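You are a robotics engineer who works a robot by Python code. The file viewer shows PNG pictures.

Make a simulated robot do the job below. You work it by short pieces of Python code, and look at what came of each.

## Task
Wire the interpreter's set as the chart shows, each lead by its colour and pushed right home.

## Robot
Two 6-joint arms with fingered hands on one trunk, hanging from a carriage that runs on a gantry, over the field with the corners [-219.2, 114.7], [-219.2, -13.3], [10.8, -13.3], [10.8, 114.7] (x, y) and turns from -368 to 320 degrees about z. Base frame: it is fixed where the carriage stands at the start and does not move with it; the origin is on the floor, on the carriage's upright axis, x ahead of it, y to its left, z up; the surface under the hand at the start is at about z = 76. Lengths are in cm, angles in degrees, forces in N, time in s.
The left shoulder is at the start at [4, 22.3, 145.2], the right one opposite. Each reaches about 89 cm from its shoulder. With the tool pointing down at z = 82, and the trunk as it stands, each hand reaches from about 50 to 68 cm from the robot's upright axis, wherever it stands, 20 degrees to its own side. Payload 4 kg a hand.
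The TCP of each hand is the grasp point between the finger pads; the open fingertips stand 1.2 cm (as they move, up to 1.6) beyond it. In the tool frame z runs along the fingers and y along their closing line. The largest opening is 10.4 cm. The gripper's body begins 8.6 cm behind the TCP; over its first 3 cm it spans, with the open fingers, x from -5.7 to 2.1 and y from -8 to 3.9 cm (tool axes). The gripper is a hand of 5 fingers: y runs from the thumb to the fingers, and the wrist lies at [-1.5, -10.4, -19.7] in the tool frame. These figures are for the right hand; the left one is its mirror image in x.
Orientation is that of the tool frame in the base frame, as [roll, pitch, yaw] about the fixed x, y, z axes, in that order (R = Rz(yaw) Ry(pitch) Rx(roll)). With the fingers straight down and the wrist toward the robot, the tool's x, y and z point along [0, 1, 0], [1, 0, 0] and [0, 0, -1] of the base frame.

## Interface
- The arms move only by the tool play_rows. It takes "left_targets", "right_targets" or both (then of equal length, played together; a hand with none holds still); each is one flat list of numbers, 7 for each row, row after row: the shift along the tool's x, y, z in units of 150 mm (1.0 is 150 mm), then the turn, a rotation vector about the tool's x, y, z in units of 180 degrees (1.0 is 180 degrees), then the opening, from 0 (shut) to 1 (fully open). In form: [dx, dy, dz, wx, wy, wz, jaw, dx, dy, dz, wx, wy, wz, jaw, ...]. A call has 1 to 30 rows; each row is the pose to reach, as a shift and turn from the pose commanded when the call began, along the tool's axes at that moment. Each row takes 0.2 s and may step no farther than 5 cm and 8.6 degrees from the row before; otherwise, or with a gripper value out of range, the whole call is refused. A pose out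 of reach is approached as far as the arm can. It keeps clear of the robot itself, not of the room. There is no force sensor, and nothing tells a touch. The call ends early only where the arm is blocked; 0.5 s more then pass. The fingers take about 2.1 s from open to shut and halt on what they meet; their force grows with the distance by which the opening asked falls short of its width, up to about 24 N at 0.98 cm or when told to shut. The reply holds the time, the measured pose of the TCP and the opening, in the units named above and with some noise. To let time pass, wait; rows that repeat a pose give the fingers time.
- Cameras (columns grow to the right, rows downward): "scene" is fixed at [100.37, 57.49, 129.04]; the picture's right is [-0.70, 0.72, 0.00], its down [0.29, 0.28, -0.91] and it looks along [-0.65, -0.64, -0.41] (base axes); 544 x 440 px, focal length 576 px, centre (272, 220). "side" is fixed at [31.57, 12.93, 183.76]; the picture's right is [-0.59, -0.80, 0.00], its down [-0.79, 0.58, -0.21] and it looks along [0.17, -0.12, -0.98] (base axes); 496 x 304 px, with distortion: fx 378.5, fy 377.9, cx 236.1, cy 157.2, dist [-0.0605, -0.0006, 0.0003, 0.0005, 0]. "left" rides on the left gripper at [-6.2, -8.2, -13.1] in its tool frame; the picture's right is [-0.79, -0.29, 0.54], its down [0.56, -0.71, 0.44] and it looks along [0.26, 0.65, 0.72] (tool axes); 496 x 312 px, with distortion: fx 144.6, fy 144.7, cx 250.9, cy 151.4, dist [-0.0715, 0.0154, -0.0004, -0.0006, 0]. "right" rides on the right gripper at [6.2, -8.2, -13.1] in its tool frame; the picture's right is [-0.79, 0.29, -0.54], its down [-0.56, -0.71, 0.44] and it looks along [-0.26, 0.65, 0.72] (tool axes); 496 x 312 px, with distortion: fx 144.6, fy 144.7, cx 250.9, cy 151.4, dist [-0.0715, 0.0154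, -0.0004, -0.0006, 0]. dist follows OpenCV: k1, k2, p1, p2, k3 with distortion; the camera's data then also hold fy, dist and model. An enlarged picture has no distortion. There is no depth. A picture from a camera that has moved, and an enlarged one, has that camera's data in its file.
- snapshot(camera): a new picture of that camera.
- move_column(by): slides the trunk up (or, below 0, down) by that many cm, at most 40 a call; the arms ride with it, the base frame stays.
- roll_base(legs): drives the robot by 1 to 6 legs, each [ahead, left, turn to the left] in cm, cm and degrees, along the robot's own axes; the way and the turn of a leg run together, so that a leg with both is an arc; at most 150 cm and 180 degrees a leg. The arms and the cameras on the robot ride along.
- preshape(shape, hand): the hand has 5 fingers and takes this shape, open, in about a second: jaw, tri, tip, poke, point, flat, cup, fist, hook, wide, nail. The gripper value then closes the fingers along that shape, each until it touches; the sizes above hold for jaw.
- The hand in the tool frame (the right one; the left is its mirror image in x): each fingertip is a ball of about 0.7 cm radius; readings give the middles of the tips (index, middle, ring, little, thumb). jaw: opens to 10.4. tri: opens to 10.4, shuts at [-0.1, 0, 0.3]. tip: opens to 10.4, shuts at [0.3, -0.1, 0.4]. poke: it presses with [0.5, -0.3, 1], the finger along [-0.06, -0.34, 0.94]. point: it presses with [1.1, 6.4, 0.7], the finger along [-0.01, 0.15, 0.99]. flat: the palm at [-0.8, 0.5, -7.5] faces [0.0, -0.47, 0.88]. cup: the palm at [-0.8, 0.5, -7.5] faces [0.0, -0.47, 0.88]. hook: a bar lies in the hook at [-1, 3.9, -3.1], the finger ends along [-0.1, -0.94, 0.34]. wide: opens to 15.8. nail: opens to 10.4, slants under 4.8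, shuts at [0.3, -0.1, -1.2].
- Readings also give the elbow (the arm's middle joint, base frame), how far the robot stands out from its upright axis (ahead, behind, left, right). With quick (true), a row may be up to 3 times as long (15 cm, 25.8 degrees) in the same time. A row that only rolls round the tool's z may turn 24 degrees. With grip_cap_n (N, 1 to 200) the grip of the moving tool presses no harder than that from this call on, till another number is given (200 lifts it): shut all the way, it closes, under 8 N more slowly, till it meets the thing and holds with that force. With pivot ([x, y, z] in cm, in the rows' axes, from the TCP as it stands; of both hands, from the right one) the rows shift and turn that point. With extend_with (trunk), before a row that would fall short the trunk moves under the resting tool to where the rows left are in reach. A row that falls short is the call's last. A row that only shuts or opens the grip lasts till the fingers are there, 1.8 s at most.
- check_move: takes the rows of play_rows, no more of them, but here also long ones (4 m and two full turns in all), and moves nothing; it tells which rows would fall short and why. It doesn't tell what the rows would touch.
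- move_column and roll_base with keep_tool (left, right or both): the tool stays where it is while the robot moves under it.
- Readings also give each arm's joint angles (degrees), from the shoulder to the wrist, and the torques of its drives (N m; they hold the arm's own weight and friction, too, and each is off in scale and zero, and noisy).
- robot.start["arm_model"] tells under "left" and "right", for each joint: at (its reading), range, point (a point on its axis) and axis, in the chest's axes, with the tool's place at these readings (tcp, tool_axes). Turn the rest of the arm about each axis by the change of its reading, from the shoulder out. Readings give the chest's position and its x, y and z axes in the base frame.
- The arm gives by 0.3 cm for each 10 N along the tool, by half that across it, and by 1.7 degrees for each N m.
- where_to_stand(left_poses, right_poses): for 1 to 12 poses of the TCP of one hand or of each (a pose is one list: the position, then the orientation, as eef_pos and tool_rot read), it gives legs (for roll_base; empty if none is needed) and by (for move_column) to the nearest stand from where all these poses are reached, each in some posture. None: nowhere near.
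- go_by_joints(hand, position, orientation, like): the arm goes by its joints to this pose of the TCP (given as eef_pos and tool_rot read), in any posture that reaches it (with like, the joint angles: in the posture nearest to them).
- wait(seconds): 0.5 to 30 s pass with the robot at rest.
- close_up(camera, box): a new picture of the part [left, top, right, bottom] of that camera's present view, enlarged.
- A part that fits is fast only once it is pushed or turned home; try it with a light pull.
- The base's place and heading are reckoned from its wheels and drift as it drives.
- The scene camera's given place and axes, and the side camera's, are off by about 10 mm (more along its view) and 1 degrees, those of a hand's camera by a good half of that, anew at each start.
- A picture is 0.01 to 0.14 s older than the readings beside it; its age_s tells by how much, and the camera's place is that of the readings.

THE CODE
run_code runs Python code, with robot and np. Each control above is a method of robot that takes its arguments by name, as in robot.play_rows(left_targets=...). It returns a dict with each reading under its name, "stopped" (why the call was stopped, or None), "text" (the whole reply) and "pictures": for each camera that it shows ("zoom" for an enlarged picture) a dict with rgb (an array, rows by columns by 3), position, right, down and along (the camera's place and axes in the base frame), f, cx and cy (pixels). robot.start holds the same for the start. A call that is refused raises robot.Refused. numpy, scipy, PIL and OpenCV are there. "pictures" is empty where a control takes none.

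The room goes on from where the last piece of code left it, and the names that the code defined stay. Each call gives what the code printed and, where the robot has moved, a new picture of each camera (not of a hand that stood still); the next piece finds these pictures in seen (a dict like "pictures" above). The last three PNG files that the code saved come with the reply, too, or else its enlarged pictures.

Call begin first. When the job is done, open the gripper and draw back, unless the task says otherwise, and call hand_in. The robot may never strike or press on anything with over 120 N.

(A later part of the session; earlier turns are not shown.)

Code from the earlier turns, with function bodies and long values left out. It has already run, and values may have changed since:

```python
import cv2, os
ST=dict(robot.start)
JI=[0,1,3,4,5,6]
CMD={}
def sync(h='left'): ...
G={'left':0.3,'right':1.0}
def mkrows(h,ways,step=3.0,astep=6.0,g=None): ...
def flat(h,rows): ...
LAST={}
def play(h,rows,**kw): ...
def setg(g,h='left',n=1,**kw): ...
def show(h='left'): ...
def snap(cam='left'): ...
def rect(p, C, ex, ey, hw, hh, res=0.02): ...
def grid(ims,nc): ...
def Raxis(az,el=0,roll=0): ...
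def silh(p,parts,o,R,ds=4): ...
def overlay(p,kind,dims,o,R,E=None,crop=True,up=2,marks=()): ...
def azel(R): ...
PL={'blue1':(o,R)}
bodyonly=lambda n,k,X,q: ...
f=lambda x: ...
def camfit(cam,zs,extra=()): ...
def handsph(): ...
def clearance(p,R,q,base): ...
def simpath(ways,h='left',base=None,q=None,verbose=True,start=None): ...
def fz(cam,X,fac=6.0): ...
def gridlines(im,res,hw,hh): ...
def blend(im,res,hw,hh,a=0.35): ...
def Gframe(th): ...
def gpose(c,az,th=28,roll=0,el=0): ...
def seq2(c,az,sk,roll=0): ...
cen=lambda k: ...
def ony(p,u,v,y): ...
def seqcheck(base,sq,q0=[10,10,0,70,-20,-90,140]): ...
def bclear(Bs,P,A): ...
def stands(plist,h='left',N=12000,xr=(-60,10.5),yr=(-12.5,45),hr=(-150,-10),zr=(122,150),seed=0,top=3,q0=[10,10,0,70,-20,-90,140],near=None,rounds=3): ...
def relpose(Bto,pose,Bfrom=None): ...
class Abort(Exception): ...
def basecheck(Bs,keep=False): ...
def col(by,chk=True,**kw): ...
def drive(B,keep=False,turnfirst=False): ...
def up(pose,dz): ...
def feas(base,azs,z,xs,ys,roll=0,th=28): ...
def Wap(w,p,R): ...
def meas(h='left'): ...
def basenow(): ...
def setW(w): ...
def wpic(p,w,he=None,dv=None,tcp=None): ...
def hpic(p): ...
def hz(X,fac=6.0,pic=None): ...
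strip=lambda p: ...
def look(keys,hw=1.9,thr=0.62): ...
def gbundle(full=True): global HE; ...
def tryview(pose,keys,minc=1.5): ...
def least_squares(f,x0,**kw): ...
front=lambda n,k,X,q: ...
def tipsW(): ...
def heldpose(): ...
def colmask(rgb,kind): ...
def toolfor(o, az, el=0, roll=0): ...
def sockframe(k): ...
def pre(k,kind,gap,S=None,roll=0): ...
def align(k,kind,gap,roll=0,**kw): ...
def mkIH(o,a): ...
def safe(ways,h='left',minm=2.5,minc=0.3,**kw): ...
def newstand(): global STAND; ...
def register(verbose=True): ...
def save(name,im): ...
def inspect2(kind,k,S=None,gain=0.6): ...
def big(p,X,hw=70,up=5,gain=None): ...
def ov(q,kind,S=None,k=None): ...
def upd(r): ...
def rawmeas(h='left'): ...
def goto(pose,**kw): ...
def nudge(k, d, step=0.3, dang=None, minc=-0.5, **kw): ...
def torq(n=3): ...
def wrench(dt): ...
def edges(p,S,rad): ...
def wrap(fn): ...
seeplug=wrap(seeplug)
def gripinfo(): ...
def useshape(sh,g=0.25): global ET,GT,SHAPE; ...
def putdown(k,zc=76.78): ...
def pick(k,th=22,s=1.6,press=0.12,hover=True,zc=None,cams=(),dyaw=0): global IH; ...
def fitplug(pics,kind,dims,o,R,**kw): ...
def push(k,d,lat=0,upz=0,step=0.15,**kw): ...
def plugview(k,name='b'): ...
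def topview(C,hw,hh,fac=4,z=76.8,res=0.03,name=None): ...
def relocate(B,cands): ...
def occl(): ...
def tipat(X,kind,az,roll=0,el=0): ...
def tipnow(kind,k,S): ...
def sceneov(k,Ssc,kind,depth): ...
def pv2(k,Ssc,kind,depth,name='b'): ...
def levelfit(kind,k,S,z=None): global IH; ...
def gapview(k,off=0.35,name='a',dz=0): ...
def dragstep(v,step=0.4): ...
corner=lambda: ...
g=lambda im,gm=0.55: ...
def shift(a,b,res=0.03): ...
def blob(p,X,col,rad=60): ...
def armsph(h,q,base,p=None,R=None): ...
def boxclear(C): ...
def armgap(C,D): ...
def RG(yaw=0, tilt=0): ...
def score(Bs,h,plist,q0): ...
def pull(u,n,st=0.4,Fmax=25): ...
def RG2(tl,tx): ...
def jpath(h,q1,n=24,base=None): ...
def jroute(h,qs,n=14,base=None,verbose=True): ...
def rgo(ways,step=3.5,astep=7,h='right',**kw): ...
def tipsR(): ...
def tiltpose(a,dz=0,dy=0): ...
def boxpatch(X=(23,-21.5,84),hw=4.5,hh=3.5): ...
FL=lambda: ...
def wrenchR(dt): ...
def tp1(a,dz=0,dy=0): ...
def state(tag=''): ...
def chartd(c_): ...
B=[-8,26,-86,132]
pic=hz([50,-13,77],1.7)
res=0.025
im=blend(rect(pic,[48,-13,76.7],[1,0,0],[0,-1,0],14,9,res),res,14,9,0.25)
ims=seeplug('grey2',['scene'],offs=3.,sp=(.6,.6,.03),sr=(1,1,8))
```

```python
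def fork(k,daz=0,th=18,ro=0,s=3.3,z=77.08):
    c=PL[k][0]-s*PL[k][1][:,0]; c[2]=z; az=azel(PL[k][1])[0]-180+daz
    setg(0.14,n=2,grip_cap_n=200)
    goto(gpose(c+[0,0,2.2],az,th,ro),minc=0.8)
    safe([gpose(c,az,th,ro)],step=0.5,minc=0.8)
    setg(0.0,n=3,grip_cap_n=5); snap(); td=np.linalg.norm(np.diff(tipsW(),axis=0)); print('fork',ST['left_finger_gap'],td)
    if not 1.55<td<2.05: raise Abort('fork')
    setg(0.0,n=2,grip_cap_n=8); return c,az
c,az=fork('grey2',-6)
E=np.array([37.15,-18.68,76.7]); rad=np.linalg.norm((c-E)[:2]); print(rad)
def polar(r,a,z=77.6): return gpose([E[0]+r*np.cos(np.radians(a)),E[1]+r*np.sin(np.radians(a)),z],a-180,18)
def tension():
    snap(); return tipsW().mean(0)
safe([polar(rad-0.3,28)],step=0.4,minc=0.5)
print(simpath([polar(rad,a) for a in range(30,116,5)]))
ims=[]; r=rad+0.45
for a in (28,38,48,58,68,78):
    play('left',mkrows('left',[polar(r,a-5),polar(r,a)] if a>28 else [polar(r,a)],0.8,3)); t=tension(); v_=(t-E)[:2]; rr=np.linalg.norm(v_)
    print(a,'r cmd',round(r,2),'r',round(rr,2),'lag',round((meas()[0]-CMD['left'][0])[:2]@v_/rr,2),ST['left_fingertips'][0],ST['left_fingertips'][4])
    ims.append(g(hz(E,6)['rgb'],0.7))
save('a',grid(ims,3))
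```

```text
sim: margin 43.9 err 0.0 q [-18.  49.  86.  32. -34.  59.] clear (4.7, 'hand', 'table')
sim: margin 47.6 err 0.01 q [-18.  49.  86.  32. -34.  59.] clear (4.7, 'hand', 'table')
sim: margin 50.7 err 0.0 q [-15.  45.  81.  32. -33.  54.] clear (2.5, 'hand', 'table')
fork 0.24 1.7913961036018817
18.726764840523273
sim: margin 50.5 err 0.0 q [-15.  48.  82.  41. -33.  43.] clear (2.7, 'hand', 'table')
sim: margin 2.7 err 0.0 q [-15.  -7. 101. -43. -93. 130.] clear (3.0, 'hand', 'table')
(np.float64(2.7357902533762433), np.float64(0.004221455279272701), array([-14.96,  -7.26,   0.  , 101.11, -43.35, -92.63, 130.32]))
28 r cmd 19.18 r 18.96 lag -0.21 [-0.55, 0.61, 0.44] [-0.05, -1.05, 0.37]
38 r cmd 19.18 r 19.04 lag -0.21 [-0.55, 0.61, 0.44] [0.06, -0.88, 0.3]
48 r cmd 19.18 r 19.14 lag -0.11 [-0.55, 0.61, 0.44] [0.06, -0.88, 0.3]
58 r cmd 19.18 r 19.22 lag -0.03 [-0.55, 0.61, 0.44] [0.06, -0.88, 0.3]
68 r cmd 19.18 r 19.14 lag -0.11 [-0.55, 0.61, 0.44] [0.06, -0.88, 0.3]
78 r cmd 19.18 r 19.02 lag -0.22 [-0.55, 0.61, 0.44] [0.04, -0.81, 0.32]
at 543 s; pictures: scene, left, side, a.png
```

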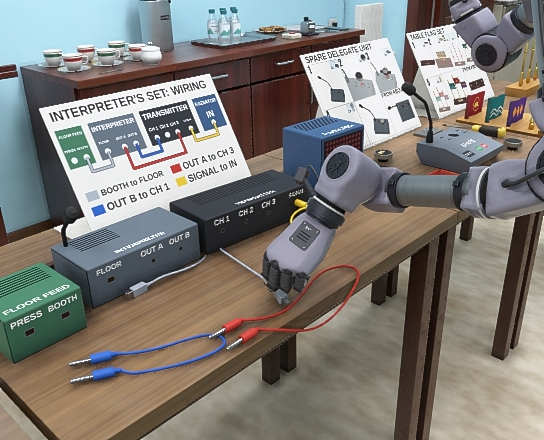

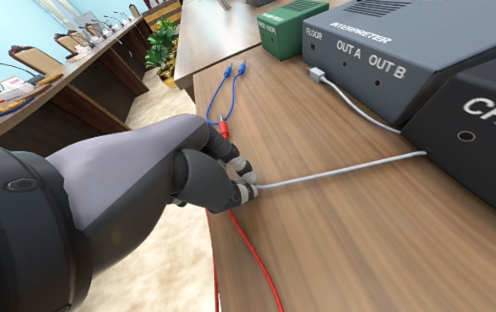

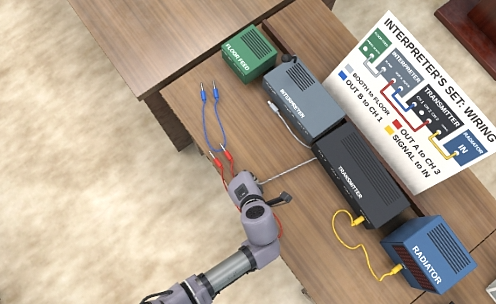

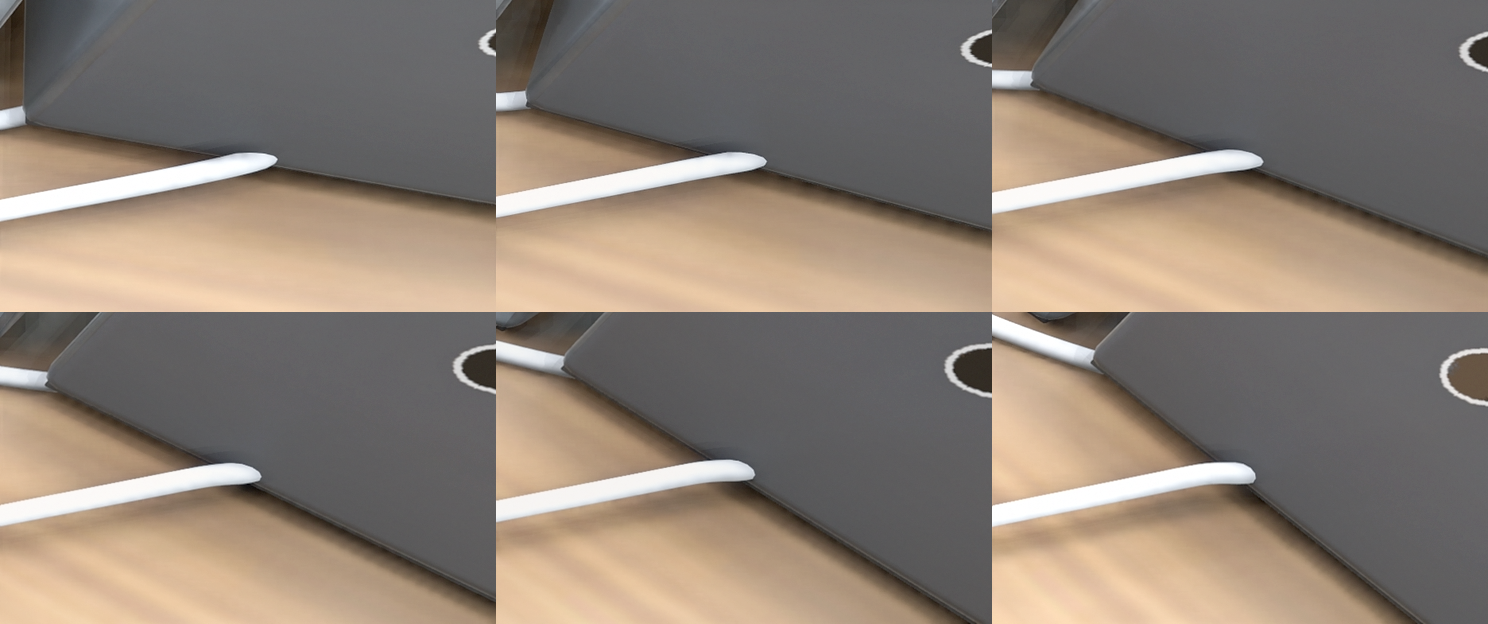

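```python
play('left',mkrows('left',[polar(19.0,83),polar(18.9,87)],0.8,3)); snap()
def boxpatch(X=(27,-21.5,84),hw=6.5,hh=3.5):
    p=fz('side',[35,-19,80],3); return p,cv2.cvtColor(rect(p,X,[1,0,0],[0,-1,0],hw,hh,0.03),cv2.COLOR_RGB2GRAY).astype(np.float32)
p0,B0=boxpatch(); T0=np.array(ST['left_joint torques']); P00=meas()[0]; u=np.array([np.cos(np.radians(87)),np.sin(np.radians(87)),0])
ims=[g(hz(E,6)['rgb'],0.7)]
for i in range(6):
    p,R=CMD['left']; play('left',[(p+u*0.125*j,R,0.0) for j in (1,2)]); snap(); ps,B1=boxpatch(); s,q=shift(B0,B1)
    print('went',round((meas()[0]-P00)@u,2),'lag',round((meas()[0]-CMD['left'][0])@u,2),'F',FL(),ST['left_fingertips'][0],ST['left_fingertips'][4],'box',s,q)
    if np.linalg.norm(s)>0.1: break
ims.append(g(hz(E,6)['rgb'],0.7)); ims+=[p0['rgb'],ps['rgb']]
save('a',grid(ims,2))
```

```text
went 0.21 lag -0.08 F [1.86 5.4  4.91] [-0.55, 0.61, 0.44] [0.05, -0.82, 0.33] box [0. 0.] 1.0
went 0.15 lag -0.38 F [2.45 4.25 0.47] [-0.55, 0.61, 0.44] [0.02, -0.8, 0.36] box [0. 0.] 1.0
went 0.3 lag -0.49 F [2.09 8.49 3.86] [-0.55, 0.61, 0.44] [0.02, -0.8, 0.36] box [0. 0.] 1.0
went 0.42 lag -0.61 F [ 1.22 10.64  3.96] [-0.55, 0.61, 0.44] [-0.13, -0.9, 0.27] box [0. 0.] 1.0
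went 0.55 lag -0.73 F [ 1.21 11.68  2.82] [-0.55, 0.61, 0.44] [-0.13, -0.9, 0.27] box [-0.03  0.03] 0.98
went 0.87 lag -0.66 F [-3.04 11.96  3.1 ] [-0.55, 0.61, 0.44] [-0.13, -0.9, 0.27] box [-0.09  0.15] 0.96
at 549 s; pictures: scene, left, side, a.png
```

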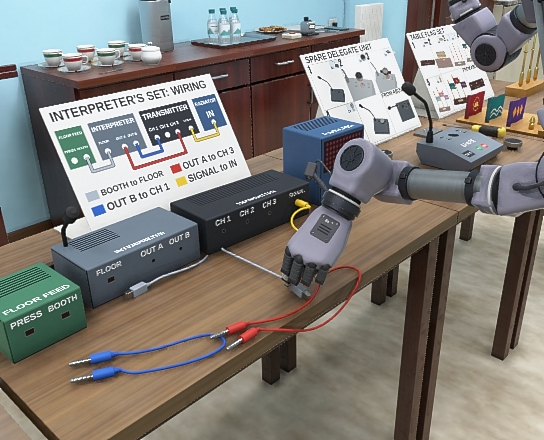

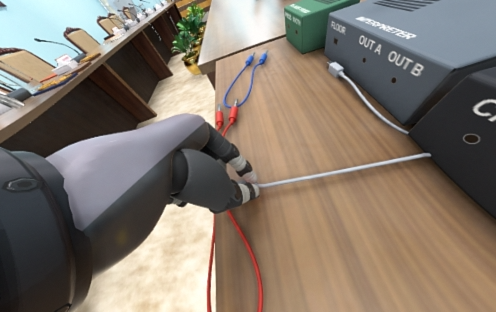

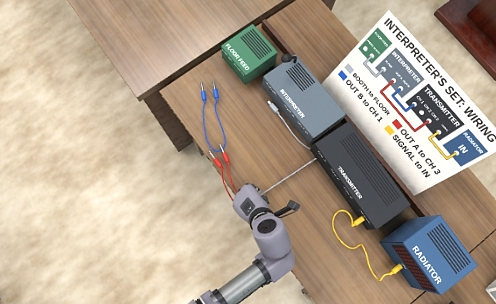

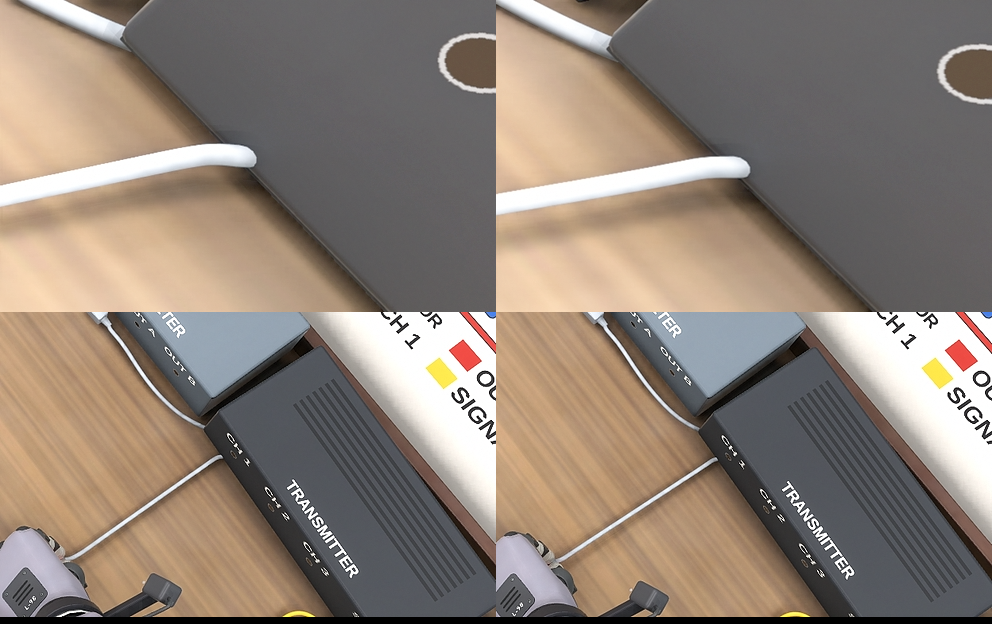

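```python
p,R=CMD['left']; play('left',[(p-u*0.4*j+[0,0,0.15*j],R,0.0) for j in (1,2,3,4)]); snap()
safe([gpose([38.5,-2.5,78.6],-93,18),gpose([43.5,-5.0,78.0],-120,18),gpose([44,-5.3,77.15],-125,18)],step=1.0,minc=0.8)
setg(0.16,n=2,grip_cap_n=200); p,R=CMD['left']; safe([(p+[0,0,3],R)],step=0.8,minc=1)
safe([gpose([56,-10,86],-120,18)],minc=2)
topview([40,-5],22,16,fac=2.2,res=0.035,name='a')
```

```text
sim: margin 24.9 err 0.0 q [-27.  34. 101.  -4. -50.  95.] clear (2.5, 'hand', 'table')
sim: margin 35.7 err 0.0 q [-30.  39. 107.  -1. -54.  99.] clear (5.5, 'hand', 'table')
sim: margin 36.4 err 0.0 q [-24.  57.  97.  18. -52. 101.] clear (6.7, 'hand', 'table')
at 557 s; pictures: scene, left, side, a.png
```

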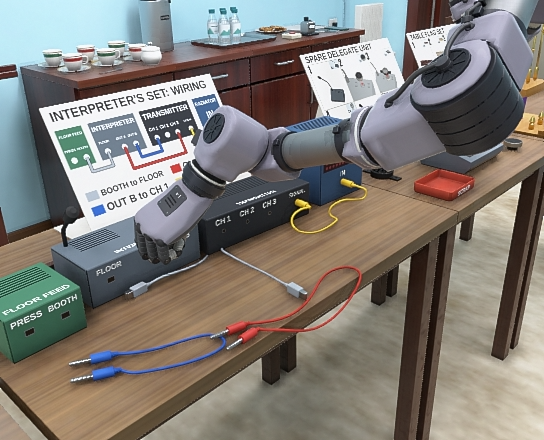

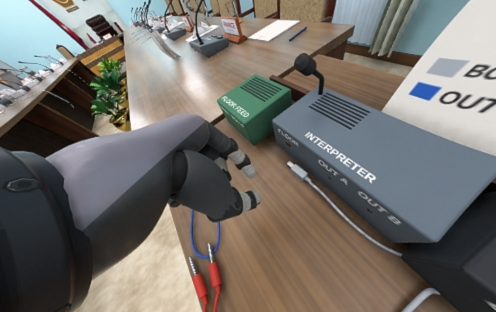

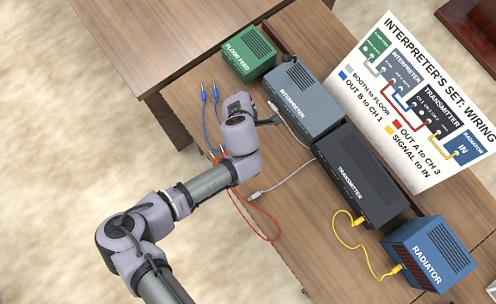

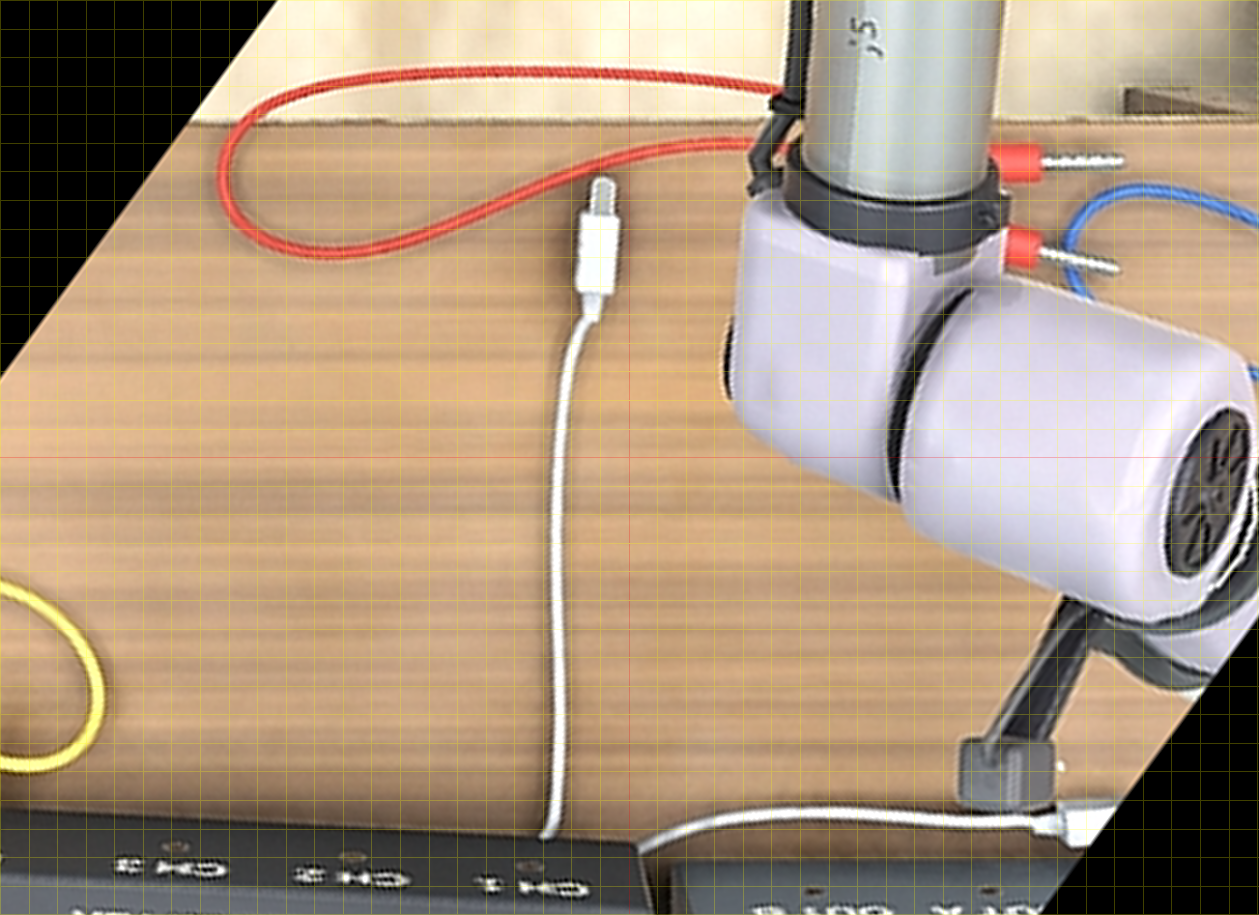

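```python
safe([gpose([40,-10,84],-93,25)],minc=2)
upd(robot.preshape(shape='poke',hand='left')); G['left']=1.0; SHAPE='poke'; print(ST['left_fingertips'],ST['left_finger_gap'])
sync('left')
GT=np.array(ST['left_fingertips'][0]); ET=np.array([0,1,0.]); print(GT, Gframe(25))
goto(gpose([37.5,-15.5,79.5],-93,25,10),minc=0.8)
E=np.array([37.2,-18.4,76.65])
pic=hz(E+[0,1,0],5); res=0.01; im=blend(g(rect(pic,[37.5,-17.5,76.6],[1,0,0],[0,-1,0],4,3,res),0.7),res,4,3,0.25)
ps=fz('side',E); im2=blend(g(rect(ps,[37.5,-17.5,76.6],[1,0,0],[0,-1,0],4,3,res),0.7),res,4,3,0.25)
save('a',grid([im,im2],2)); save('b',grid([g(pic['rgb'],0.7),g(fz('scene',E)['rgb'],0.7)],2))
```

```text
sim: margin 27.9 err 0.01 q [-14.  18. 109. -19. -81. 113.] clear (8.5, 'hand', 'table')
[[-0.57, 0.28, 0.4], [0.95, -0.43, -4.27], [2.59, -0.72, -5.25], [4.26, -1.01, -5.68], [-1.3, -0.11, -3.64]] 0.03
[-0.57  0.28  0.4 ] [[-0.91  0.   -0.42]
 [ 0.    1.    0.  ]
 [ 0.42  0.   -0.91]]
sim: margin 16.3 err 0.0 q [ -9.   6.  90. -45. -59. 108.] clear (2.1, 'hand', 'trans')
sim: margin 16.3 err 0.0 q [ -9.   6.  90. -45. -59. 108.] clear (2.1, 'hand', 'trans')
at 562 s; pictures: scene, left, side, a.png, b.png
```

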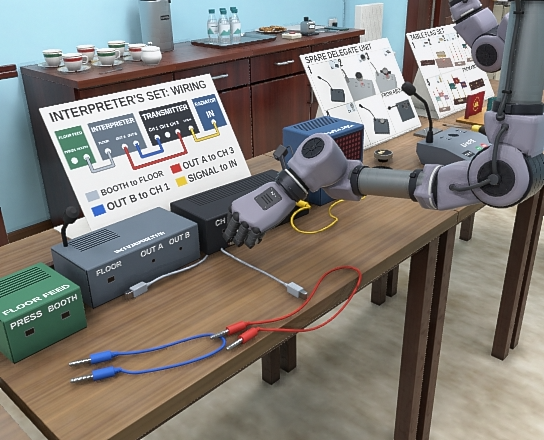

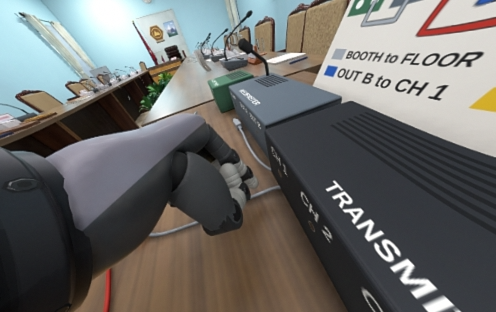

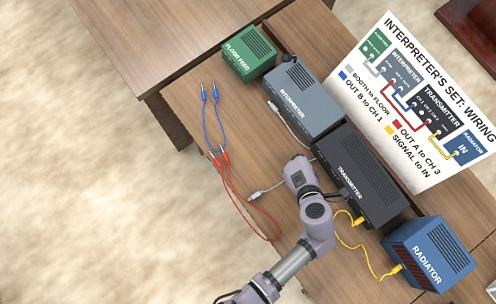

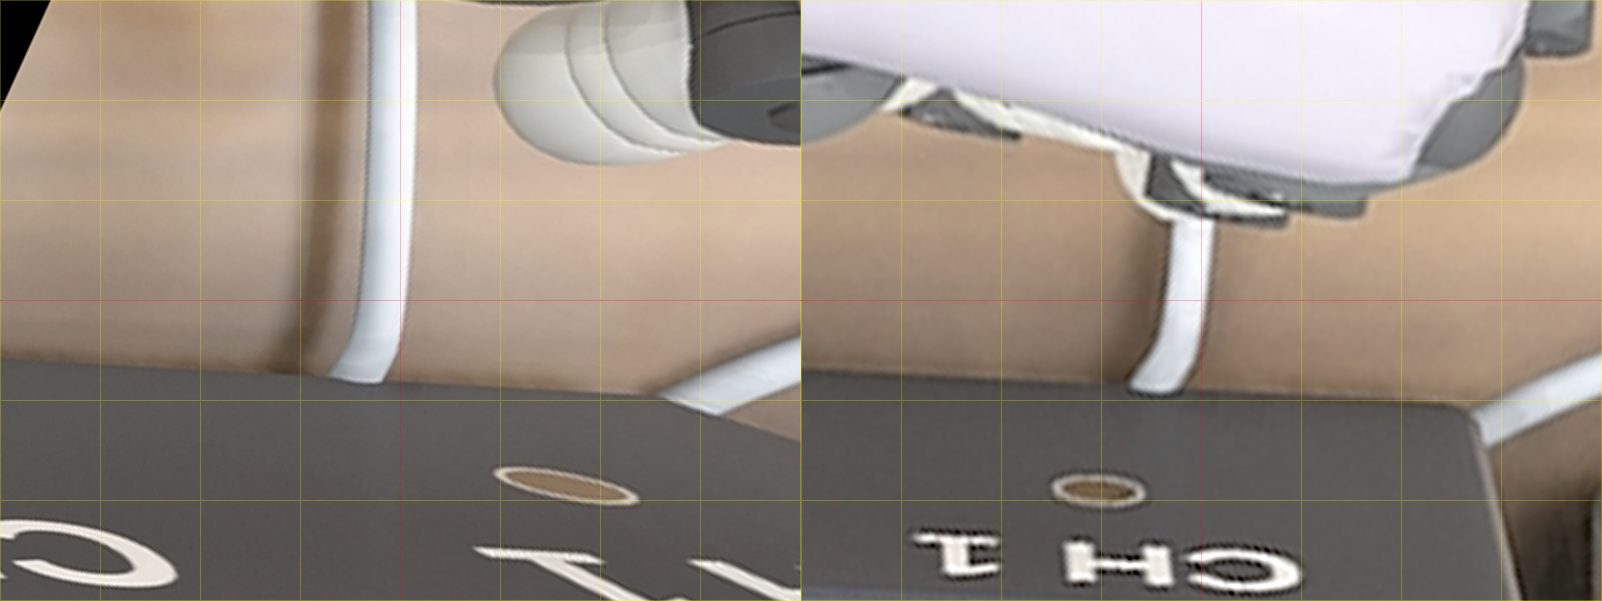

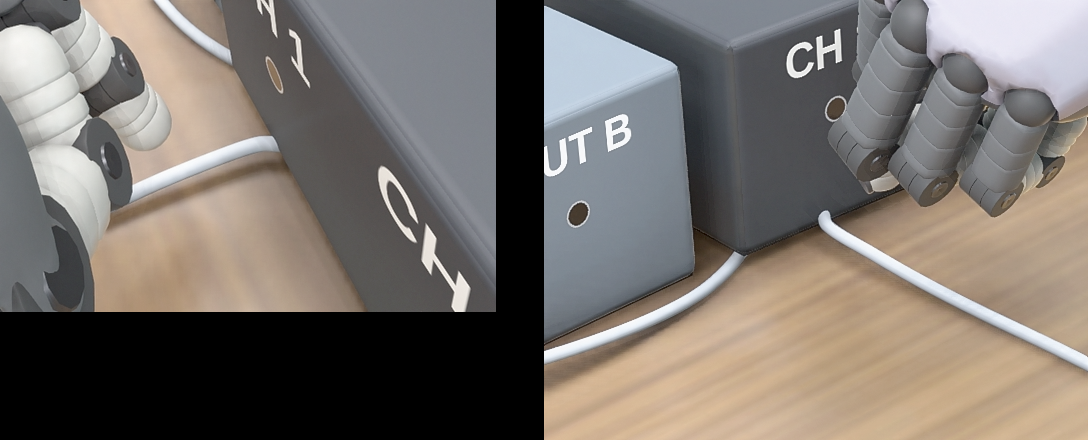

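```python
def raw(h,ways,step=0.15,astep=2,**kw):
    rows=mkrows(h,ways,step,astep); r=upd(robot.play_rows(**{h+'_targets':flat(h,rows)},**kw)); LAST['r']=r
    if r.get('stopped'): print('STOPPED',r['stopped']); raise Abort('stopped')
    CMD[h]=(rows[-1][0],rows[-1][1])
tp=np.array([37.3,-17.5,78.2])
goto(gpose(tp+[0,0.6,0.5],-93,25,10),minc=-0.5,step=0.8)
goto(gpose(tp,-93,25,10),minc=-0.8,step=0.5); print(tipsW()[0])
T0=np.array(ST['left_joint torques']); ims=[g(hz(E+[0,0.7,0.3],6)['rgb'],0.7)]
for z in (77.6,77.3,77.0,76.7):
    raw('left',[gpose([tp[0],tp[1]-0.06,z],-93,25,10)]); snap(); F=FL()
    print(z,'tip',tipsW()[0],'lag',meas()[0]-CMD['left'][0],'F',F,ST['left_fingertips'][0])
    ims.append(g(hz(E+[0,0.7,0.3],6)['rgb'],0.7))
ims.append(g(fz('scene',E)['rgb'],0.7)[60:372,:496])
save('a',grid(ims,3))
```

```text
sim: margin 15.6 err 0.0 q [ -7.   6.  86. -46. -58. 109.] clear (0.7, 'hand', 'trans')
sim: margin 15.6 err 0.0 q [ -7.   6.  86. -46. -58. 109.] clear (0.7, 'hand', 'trans')
sim: margin 15.5 err 0.0 q [ -5.   5.  84. -47. -57. 110.] clear (0.1, 'hand', 'trans')
sim: margin 15.4 err 0.0 q [ -5.   5.  84. -47. -57. 110.] clear (0.1, 'hand', 'trans')
[ 37.   -17.38  78.16]
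77.6 tip [ 37.06 -17.48  77.63] lag [0.04 0.04 0.02] F [-0.02 -0.33 -0.75] [-0.57, 0.0, 0.34]
77.3 tip [ 37.11 -17.6   77.24] lag [ 0.09 -0.08 -0.06] F [-1.36  1.98  1.47] [-0.57, 0.0, 0.34]
77.0 tip [ 37.04 -17.63  77.15] lag [ 0.02 -0.11  0.14] F [-1.67  2.95  0.82] [-0.57, 0.0, 0.34]
76.7 tip [ 36.91 -17.66  76.91] lag [ 0.01 -0.21  0.19] F [-1.44  3.47 -0.94] [-0.53, -0.12, 0.29]
at 568 s; pictures: scene, left, side, a.png
```

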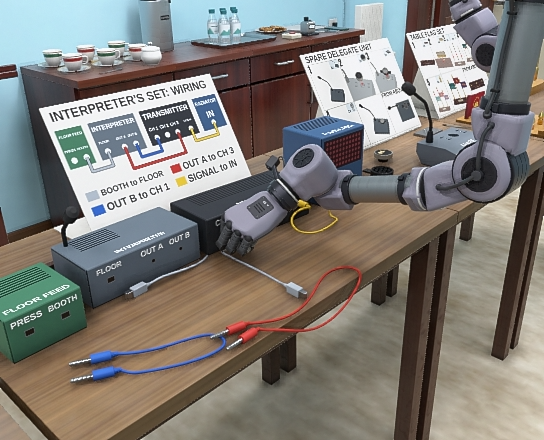

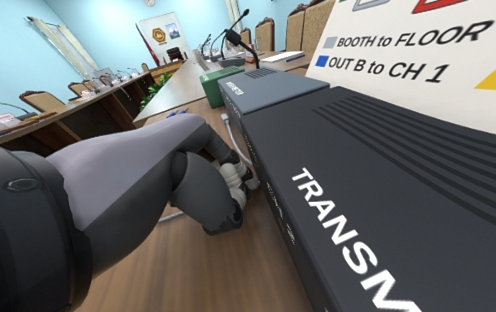

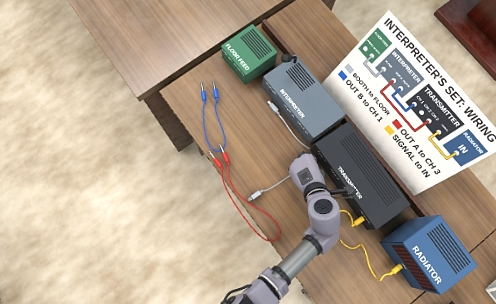

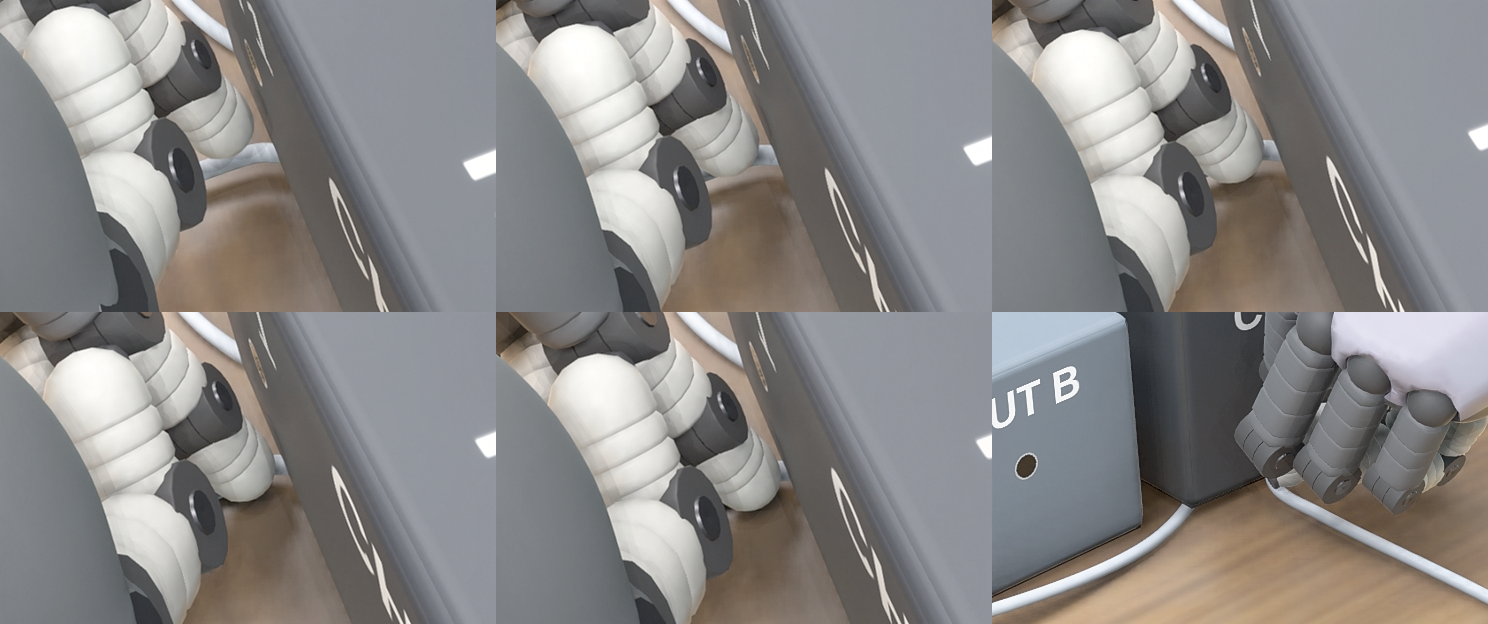

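```python
raw('left',[gpose([tp[0],tp[1],78.1],-93,25,10)],step=0.4); snap(); print(ST['left_fingertips'][0])
pic=hz(E+[0,0.7,0.3],6); ims=[g(pic['rgb'],0.7)]
GT=np.array([-0.57,0.0,0.34]); tp=np.array([37.38,-17.55,78.1])
raw('left',[gpose(tp,-93,25,10)]); snap(); print(tipsW()[0]); T0=np.array(ST['left_joint torques'])
for z in (77.5,77.2,76.9,76.6):
    raw('left',[gpose([tp[0],tp[1],z],-93,25,10)]); snap(); F=FL()
    print(z,'tip',tipsW()[0],'lag',meas()[0]-CMD['left'][0],'F',F,ST['left_fingertips'][0])
    ims.append(g(hz(E+[0,0.7,0.3],6)['rgb'],0.7))
ims.append(g(fz('scene',E)['rgb'],0.7)[60:372,:496])
save('a',grid(ims,3))
```

```text
[-0.46, -0.06, 0.28]
[ 37.29 -17.37  78.01]
77.5 tip [ 37.41 -17.38  77.34] lag [ 0.08  0.05 -0.16] F [-0.25  0.13 -0.13] [-0.46, -0.06, 0.28]
77.2 tip [ 37.39 -17.44  77.25] lag [ 0.07 -0.02  0.06] F [ 1.38 -0.63 -0.8 ] [-0.46, -0.06, 0.28]
76.9 tip [ 37.42 -17.44  76.83] lag [ 0.1  -0.02 -0.06] F [ 1.05 -1.83 -3.78] [-0.46, -0.06, 0.28]
76.6 tip [ 37.38 -17.37  76.96] lag [0.09 0.05 0.27] F [ 0.19  0.14 -4.69] [-0.5, -0.08, 0.19]
at 573 s; pictures: scene, left, side, a.png
```

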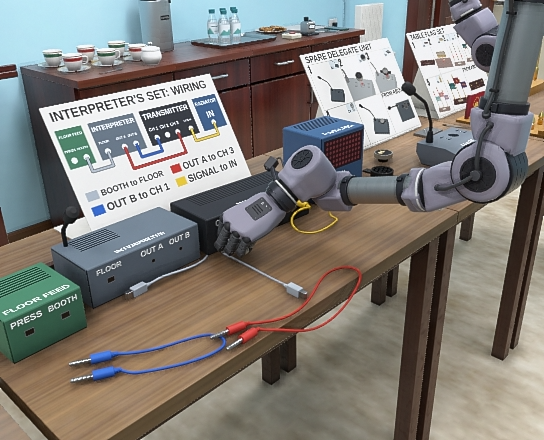

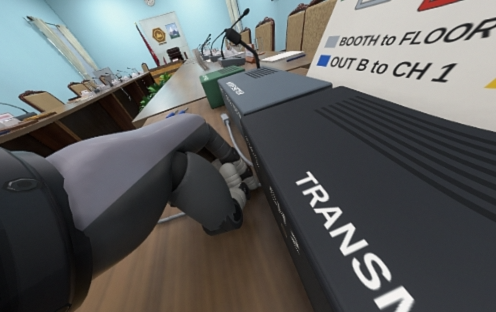

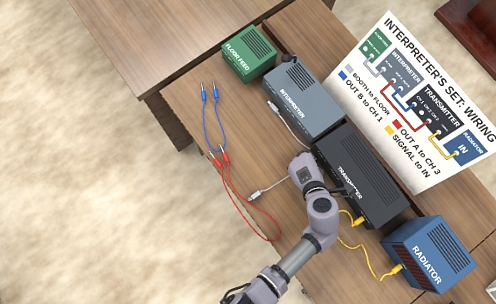

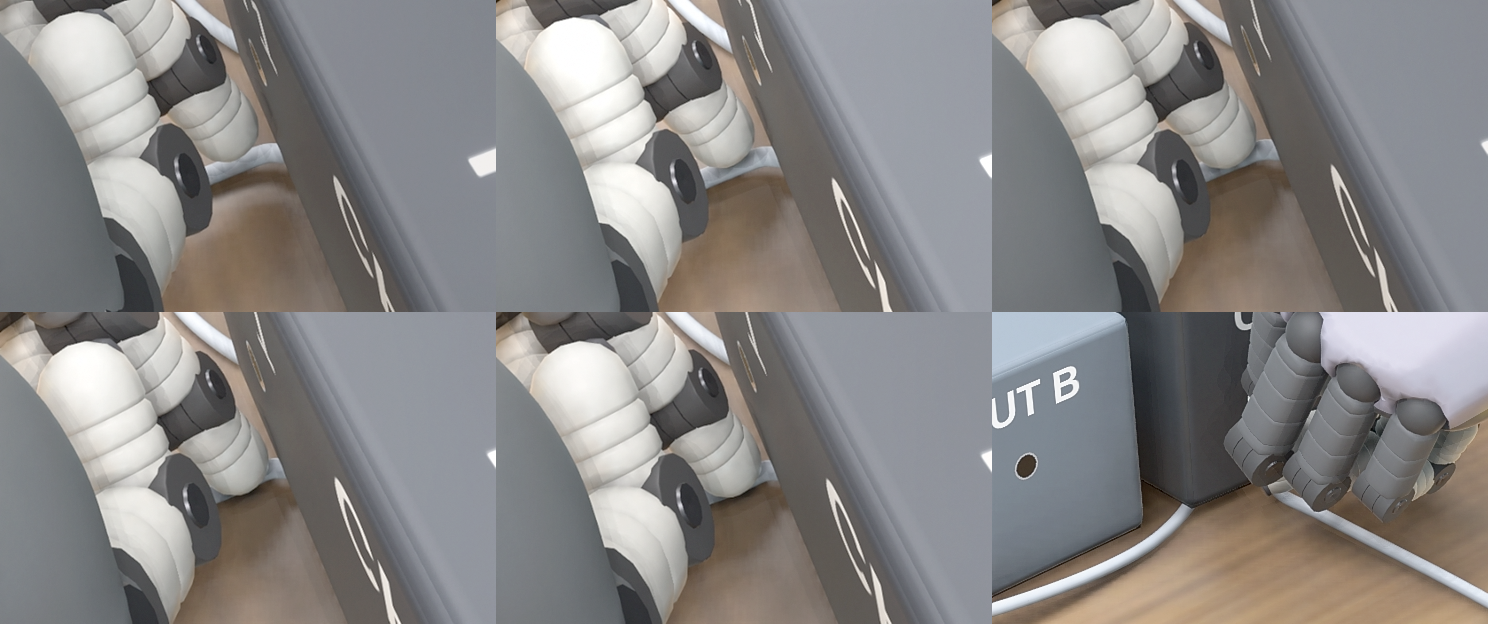

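```python
ims=[]
for dx,dy,z in ((-0.1,-0.25,76.35),(-0.15,-0.45,76.0),(-0.15,-0.55,75.7)):
    raw('left',[gpose([tp[0]+dx,tp[1]+dy,z],-93,25,10)]); snap(); F=FL()
    print(z,'tip',tipsW()[0],'lag',meas()[0]-CMD['left'][0],'F',F,ST['left_fingertips'][0])
    ims.append(g(hz(E+[0,0.7,0.3],6)['rgb'],0.7))
    if np.linalg.norm(F)>30: break
raw('left',[gpose([tp[0],tp[1],77.2],-93,25,10)],step=0.3); raw('left',[gpose([37.5,-15.5,79.5],-93,25,10)],step=0.6)
ims.append(g(hz(E+[0,0.7,0.3],6)['rgb'],0.7)); ims.append(g(fz('scene',E)['rgb'],0.7)[60:372,:496])
save('a',grid(ims,3)); save('b',big(fz('scene',E),E,60,8,0.55)['rgb'])
```

```text
76.35 tip [ 37.38 -17.5   76.7 ] lag [0.39 0.16 0.36] F [-7.44 -2.77 -8.43] [-0.48, -0.3, 0.25]
76.0 tip [ 37.46 -17.58  76.87] lag [0.61 0.25 0.76] F [ -9.45  -6.13 -13.09] [-0.51, -0.37, 0.12]
75.7 tip [ 37.32 -17.66  76.68] lag [0.62 0.19 0.91] F [-13.54  -9.13 -18.41] [-0.44, -0.52, 0.09]
at 580 s; pictures: scene, left, side, a.png, b.png
```

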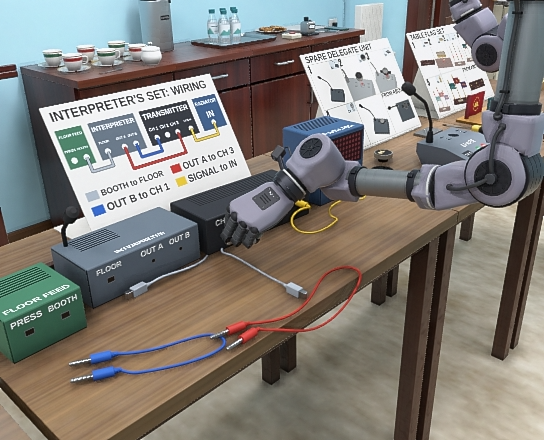

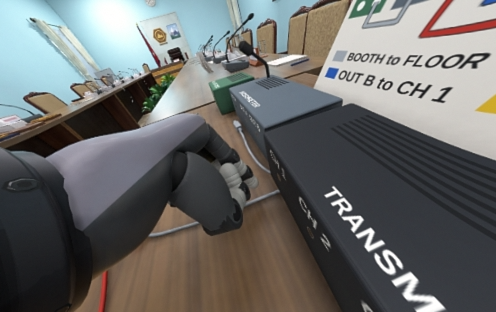

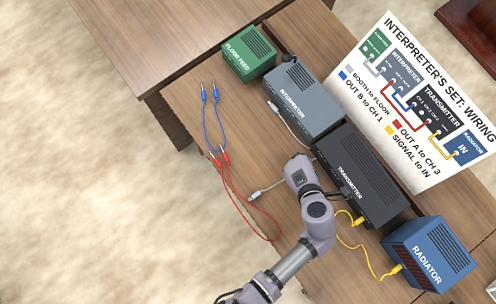

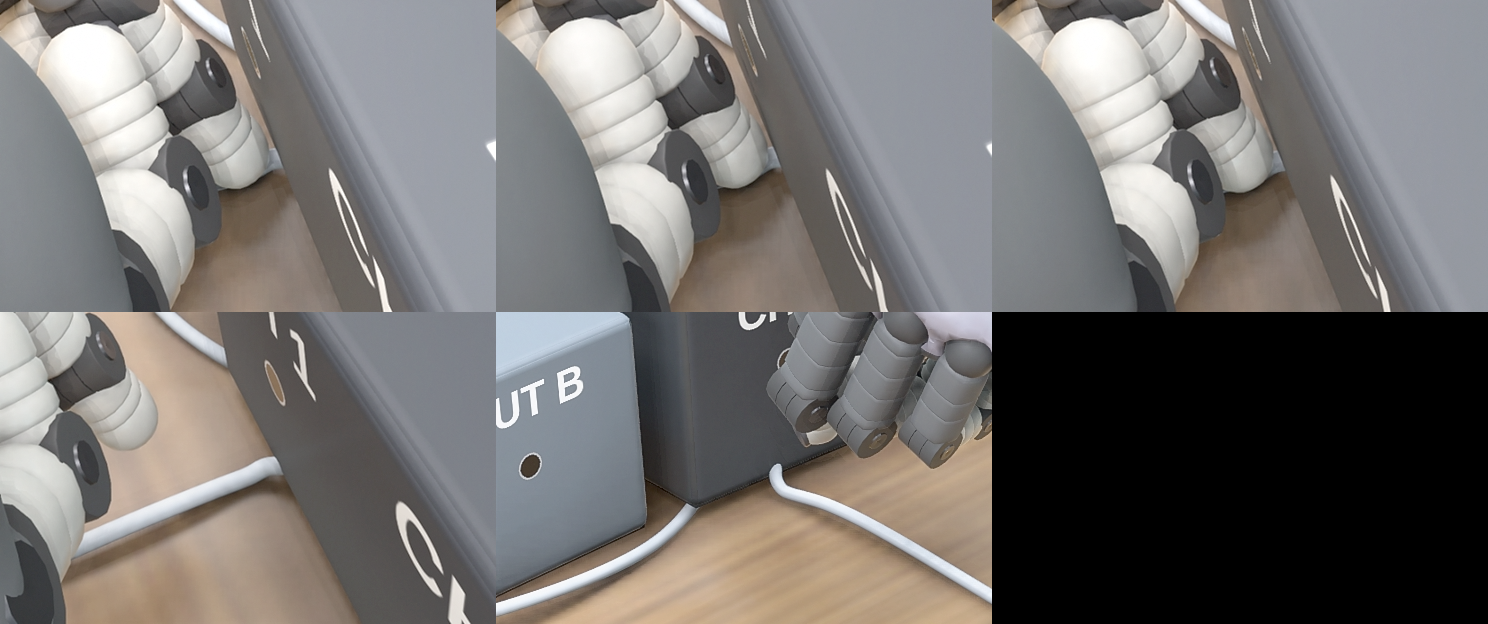

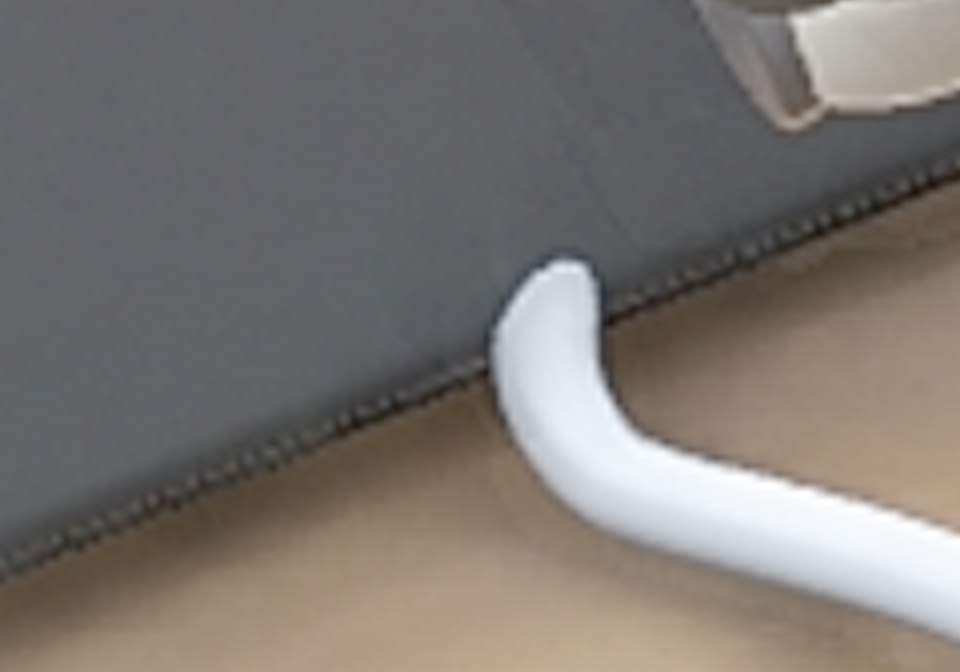

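```python
safe([gpose([42,-12,82],-93,25,5),gpose([57,-12,81],-93,25,5)],minc=1)
goto(gpose([57,-12,81],-93,25,5),minc=1)
pic=hz([55,-17.5,77],2.5); res=0.02
im=blend(rect(pic,[52,-17,77.4],[1,0,0],[0,-1,0],12,5,res),res,12,5,0.25); save('a',im)
PL['grey1']=(np.array([58.1,-17.9,76.96]),Raxis(2))
ims=seeplug('grey1',['scene','side'],offs=3.,sp=(.6,.6,.03),sr=(2,1,8)); save('b',grid(ims,3))
```

```text
sim: margin 20.2 err 0.0 q [-12.  37.  82. -11. -49. 112.] clear (3.4, 'hand', 'trans')
sim: margin 47.5 err 0.0 q [-12.  37.  82. -11. -49. 112.] clear (5.9, 'hand', 'table')
sim: margin 47.5 err 0.0 q [-12.  37.  82. -11. -49. 112.] clear (5.9, 'hand', 'table')
fit score 151 [81, 76, 44] | grey1 [ 57.84 -17.72  76.97] (3.6, -0.8) moved [-0.26  0.18  0.01]
at 583 s; pictures: scene, left, side, a.png, b.png
```

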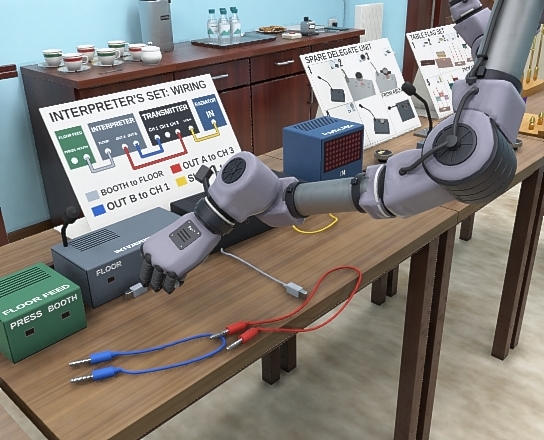

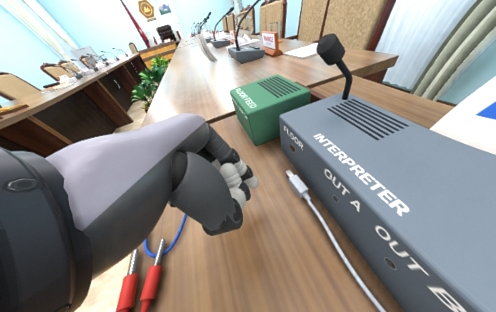

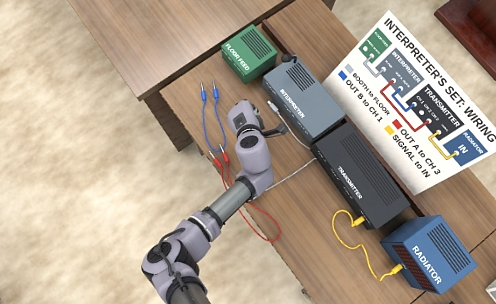

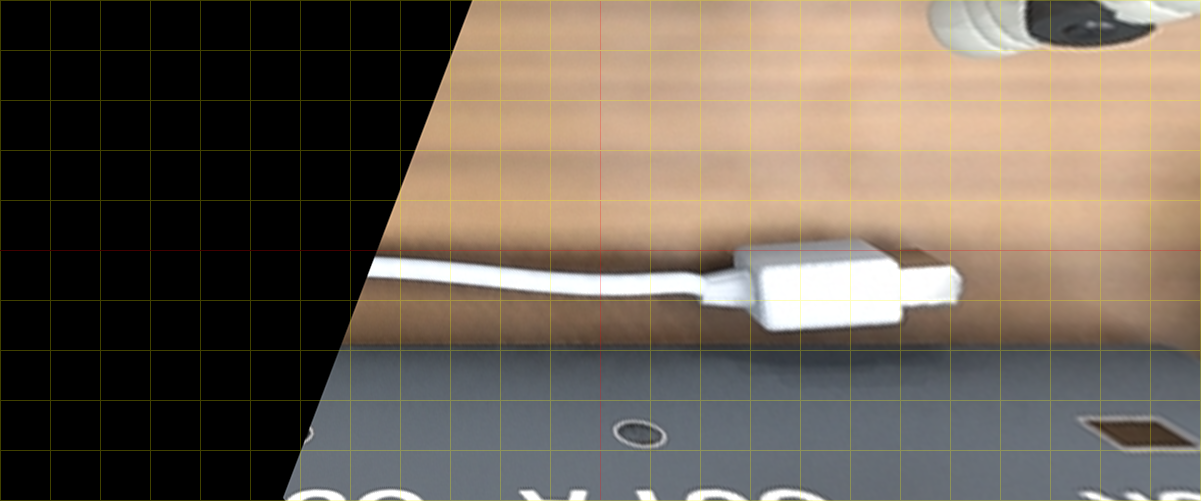

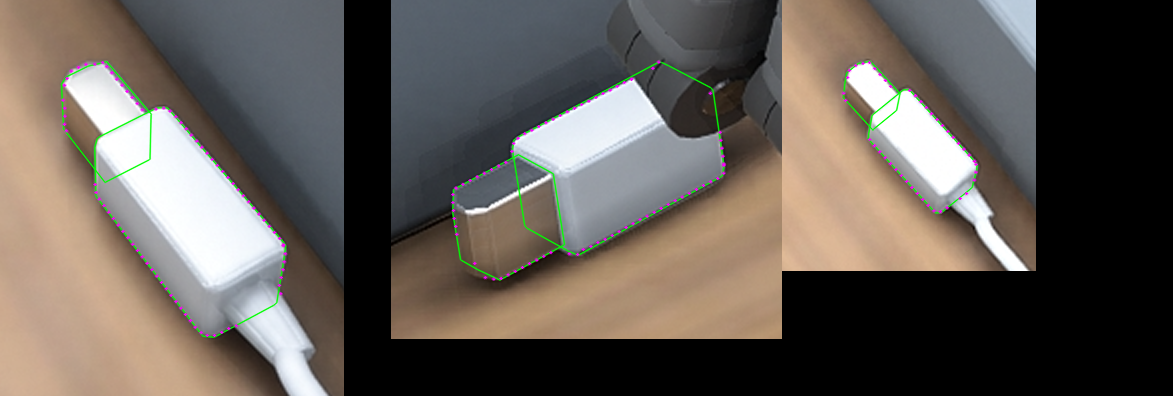

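```python
GT=np.array([-0.5,-0.06,0.3]); cx=56.45; yb=-18.42
goto(gpose([cx,yb+0.5,79.3],-88,28,5),minc=0.0,step=1.0)
goto(gpose([cx,yb,78.7],-88,28,5),minc=-0.3,step=0.4); print(tipsW()[0])
raw('left',[gpose([cx,yb,78.15],-88,28,5)]); snap(); print(tipsW()[0],meas()[0]-CMD['left'][0])
ims=[fz('scene',[cx,-17.5,77])['rgb']]
raw('left',[gpose([cx,yb+0.6,78.35],-88,28,5),gpose([cx,yb+1.3,78.45],-88,28,5),gpose([cx,yb+2.2,78.3],-88,28,5)],step=0.2)
ims.append(fz('scene',[cx,-17.5,77])['rgb'])
raw('left',[gpose([cx,yb+4,80.5],-88,28,5)],step=0.8)
ims.append(hz([cx,-16.5,77],4)['rgb']); ims.append(fz('side',[cx,-17,77])['rgb'])
save('a',grid(ims,2))
```

```text
sim: margin 38.8 err 0.0 q [  2.  29.  68. -20. -47. 112.] clear (1.5, 'hand', 'interp')
sim: margin 38.8 err 0.0 q [  2.  29.  68. -20. -47. 112.] clear (1.5, 'hand', 'interp')
sim: margin 38.0 err 0.0 q [  3.  28.  66. -21. -46. 113.] clear (1.0, 'hand', 'interp')
[ 56.46 -18.53  78.76]
[ 56.57 -18.48  78.27] [ 0.14 -0.02  0.08]
at 591 s; pictures: scene, left, side, a.png
```

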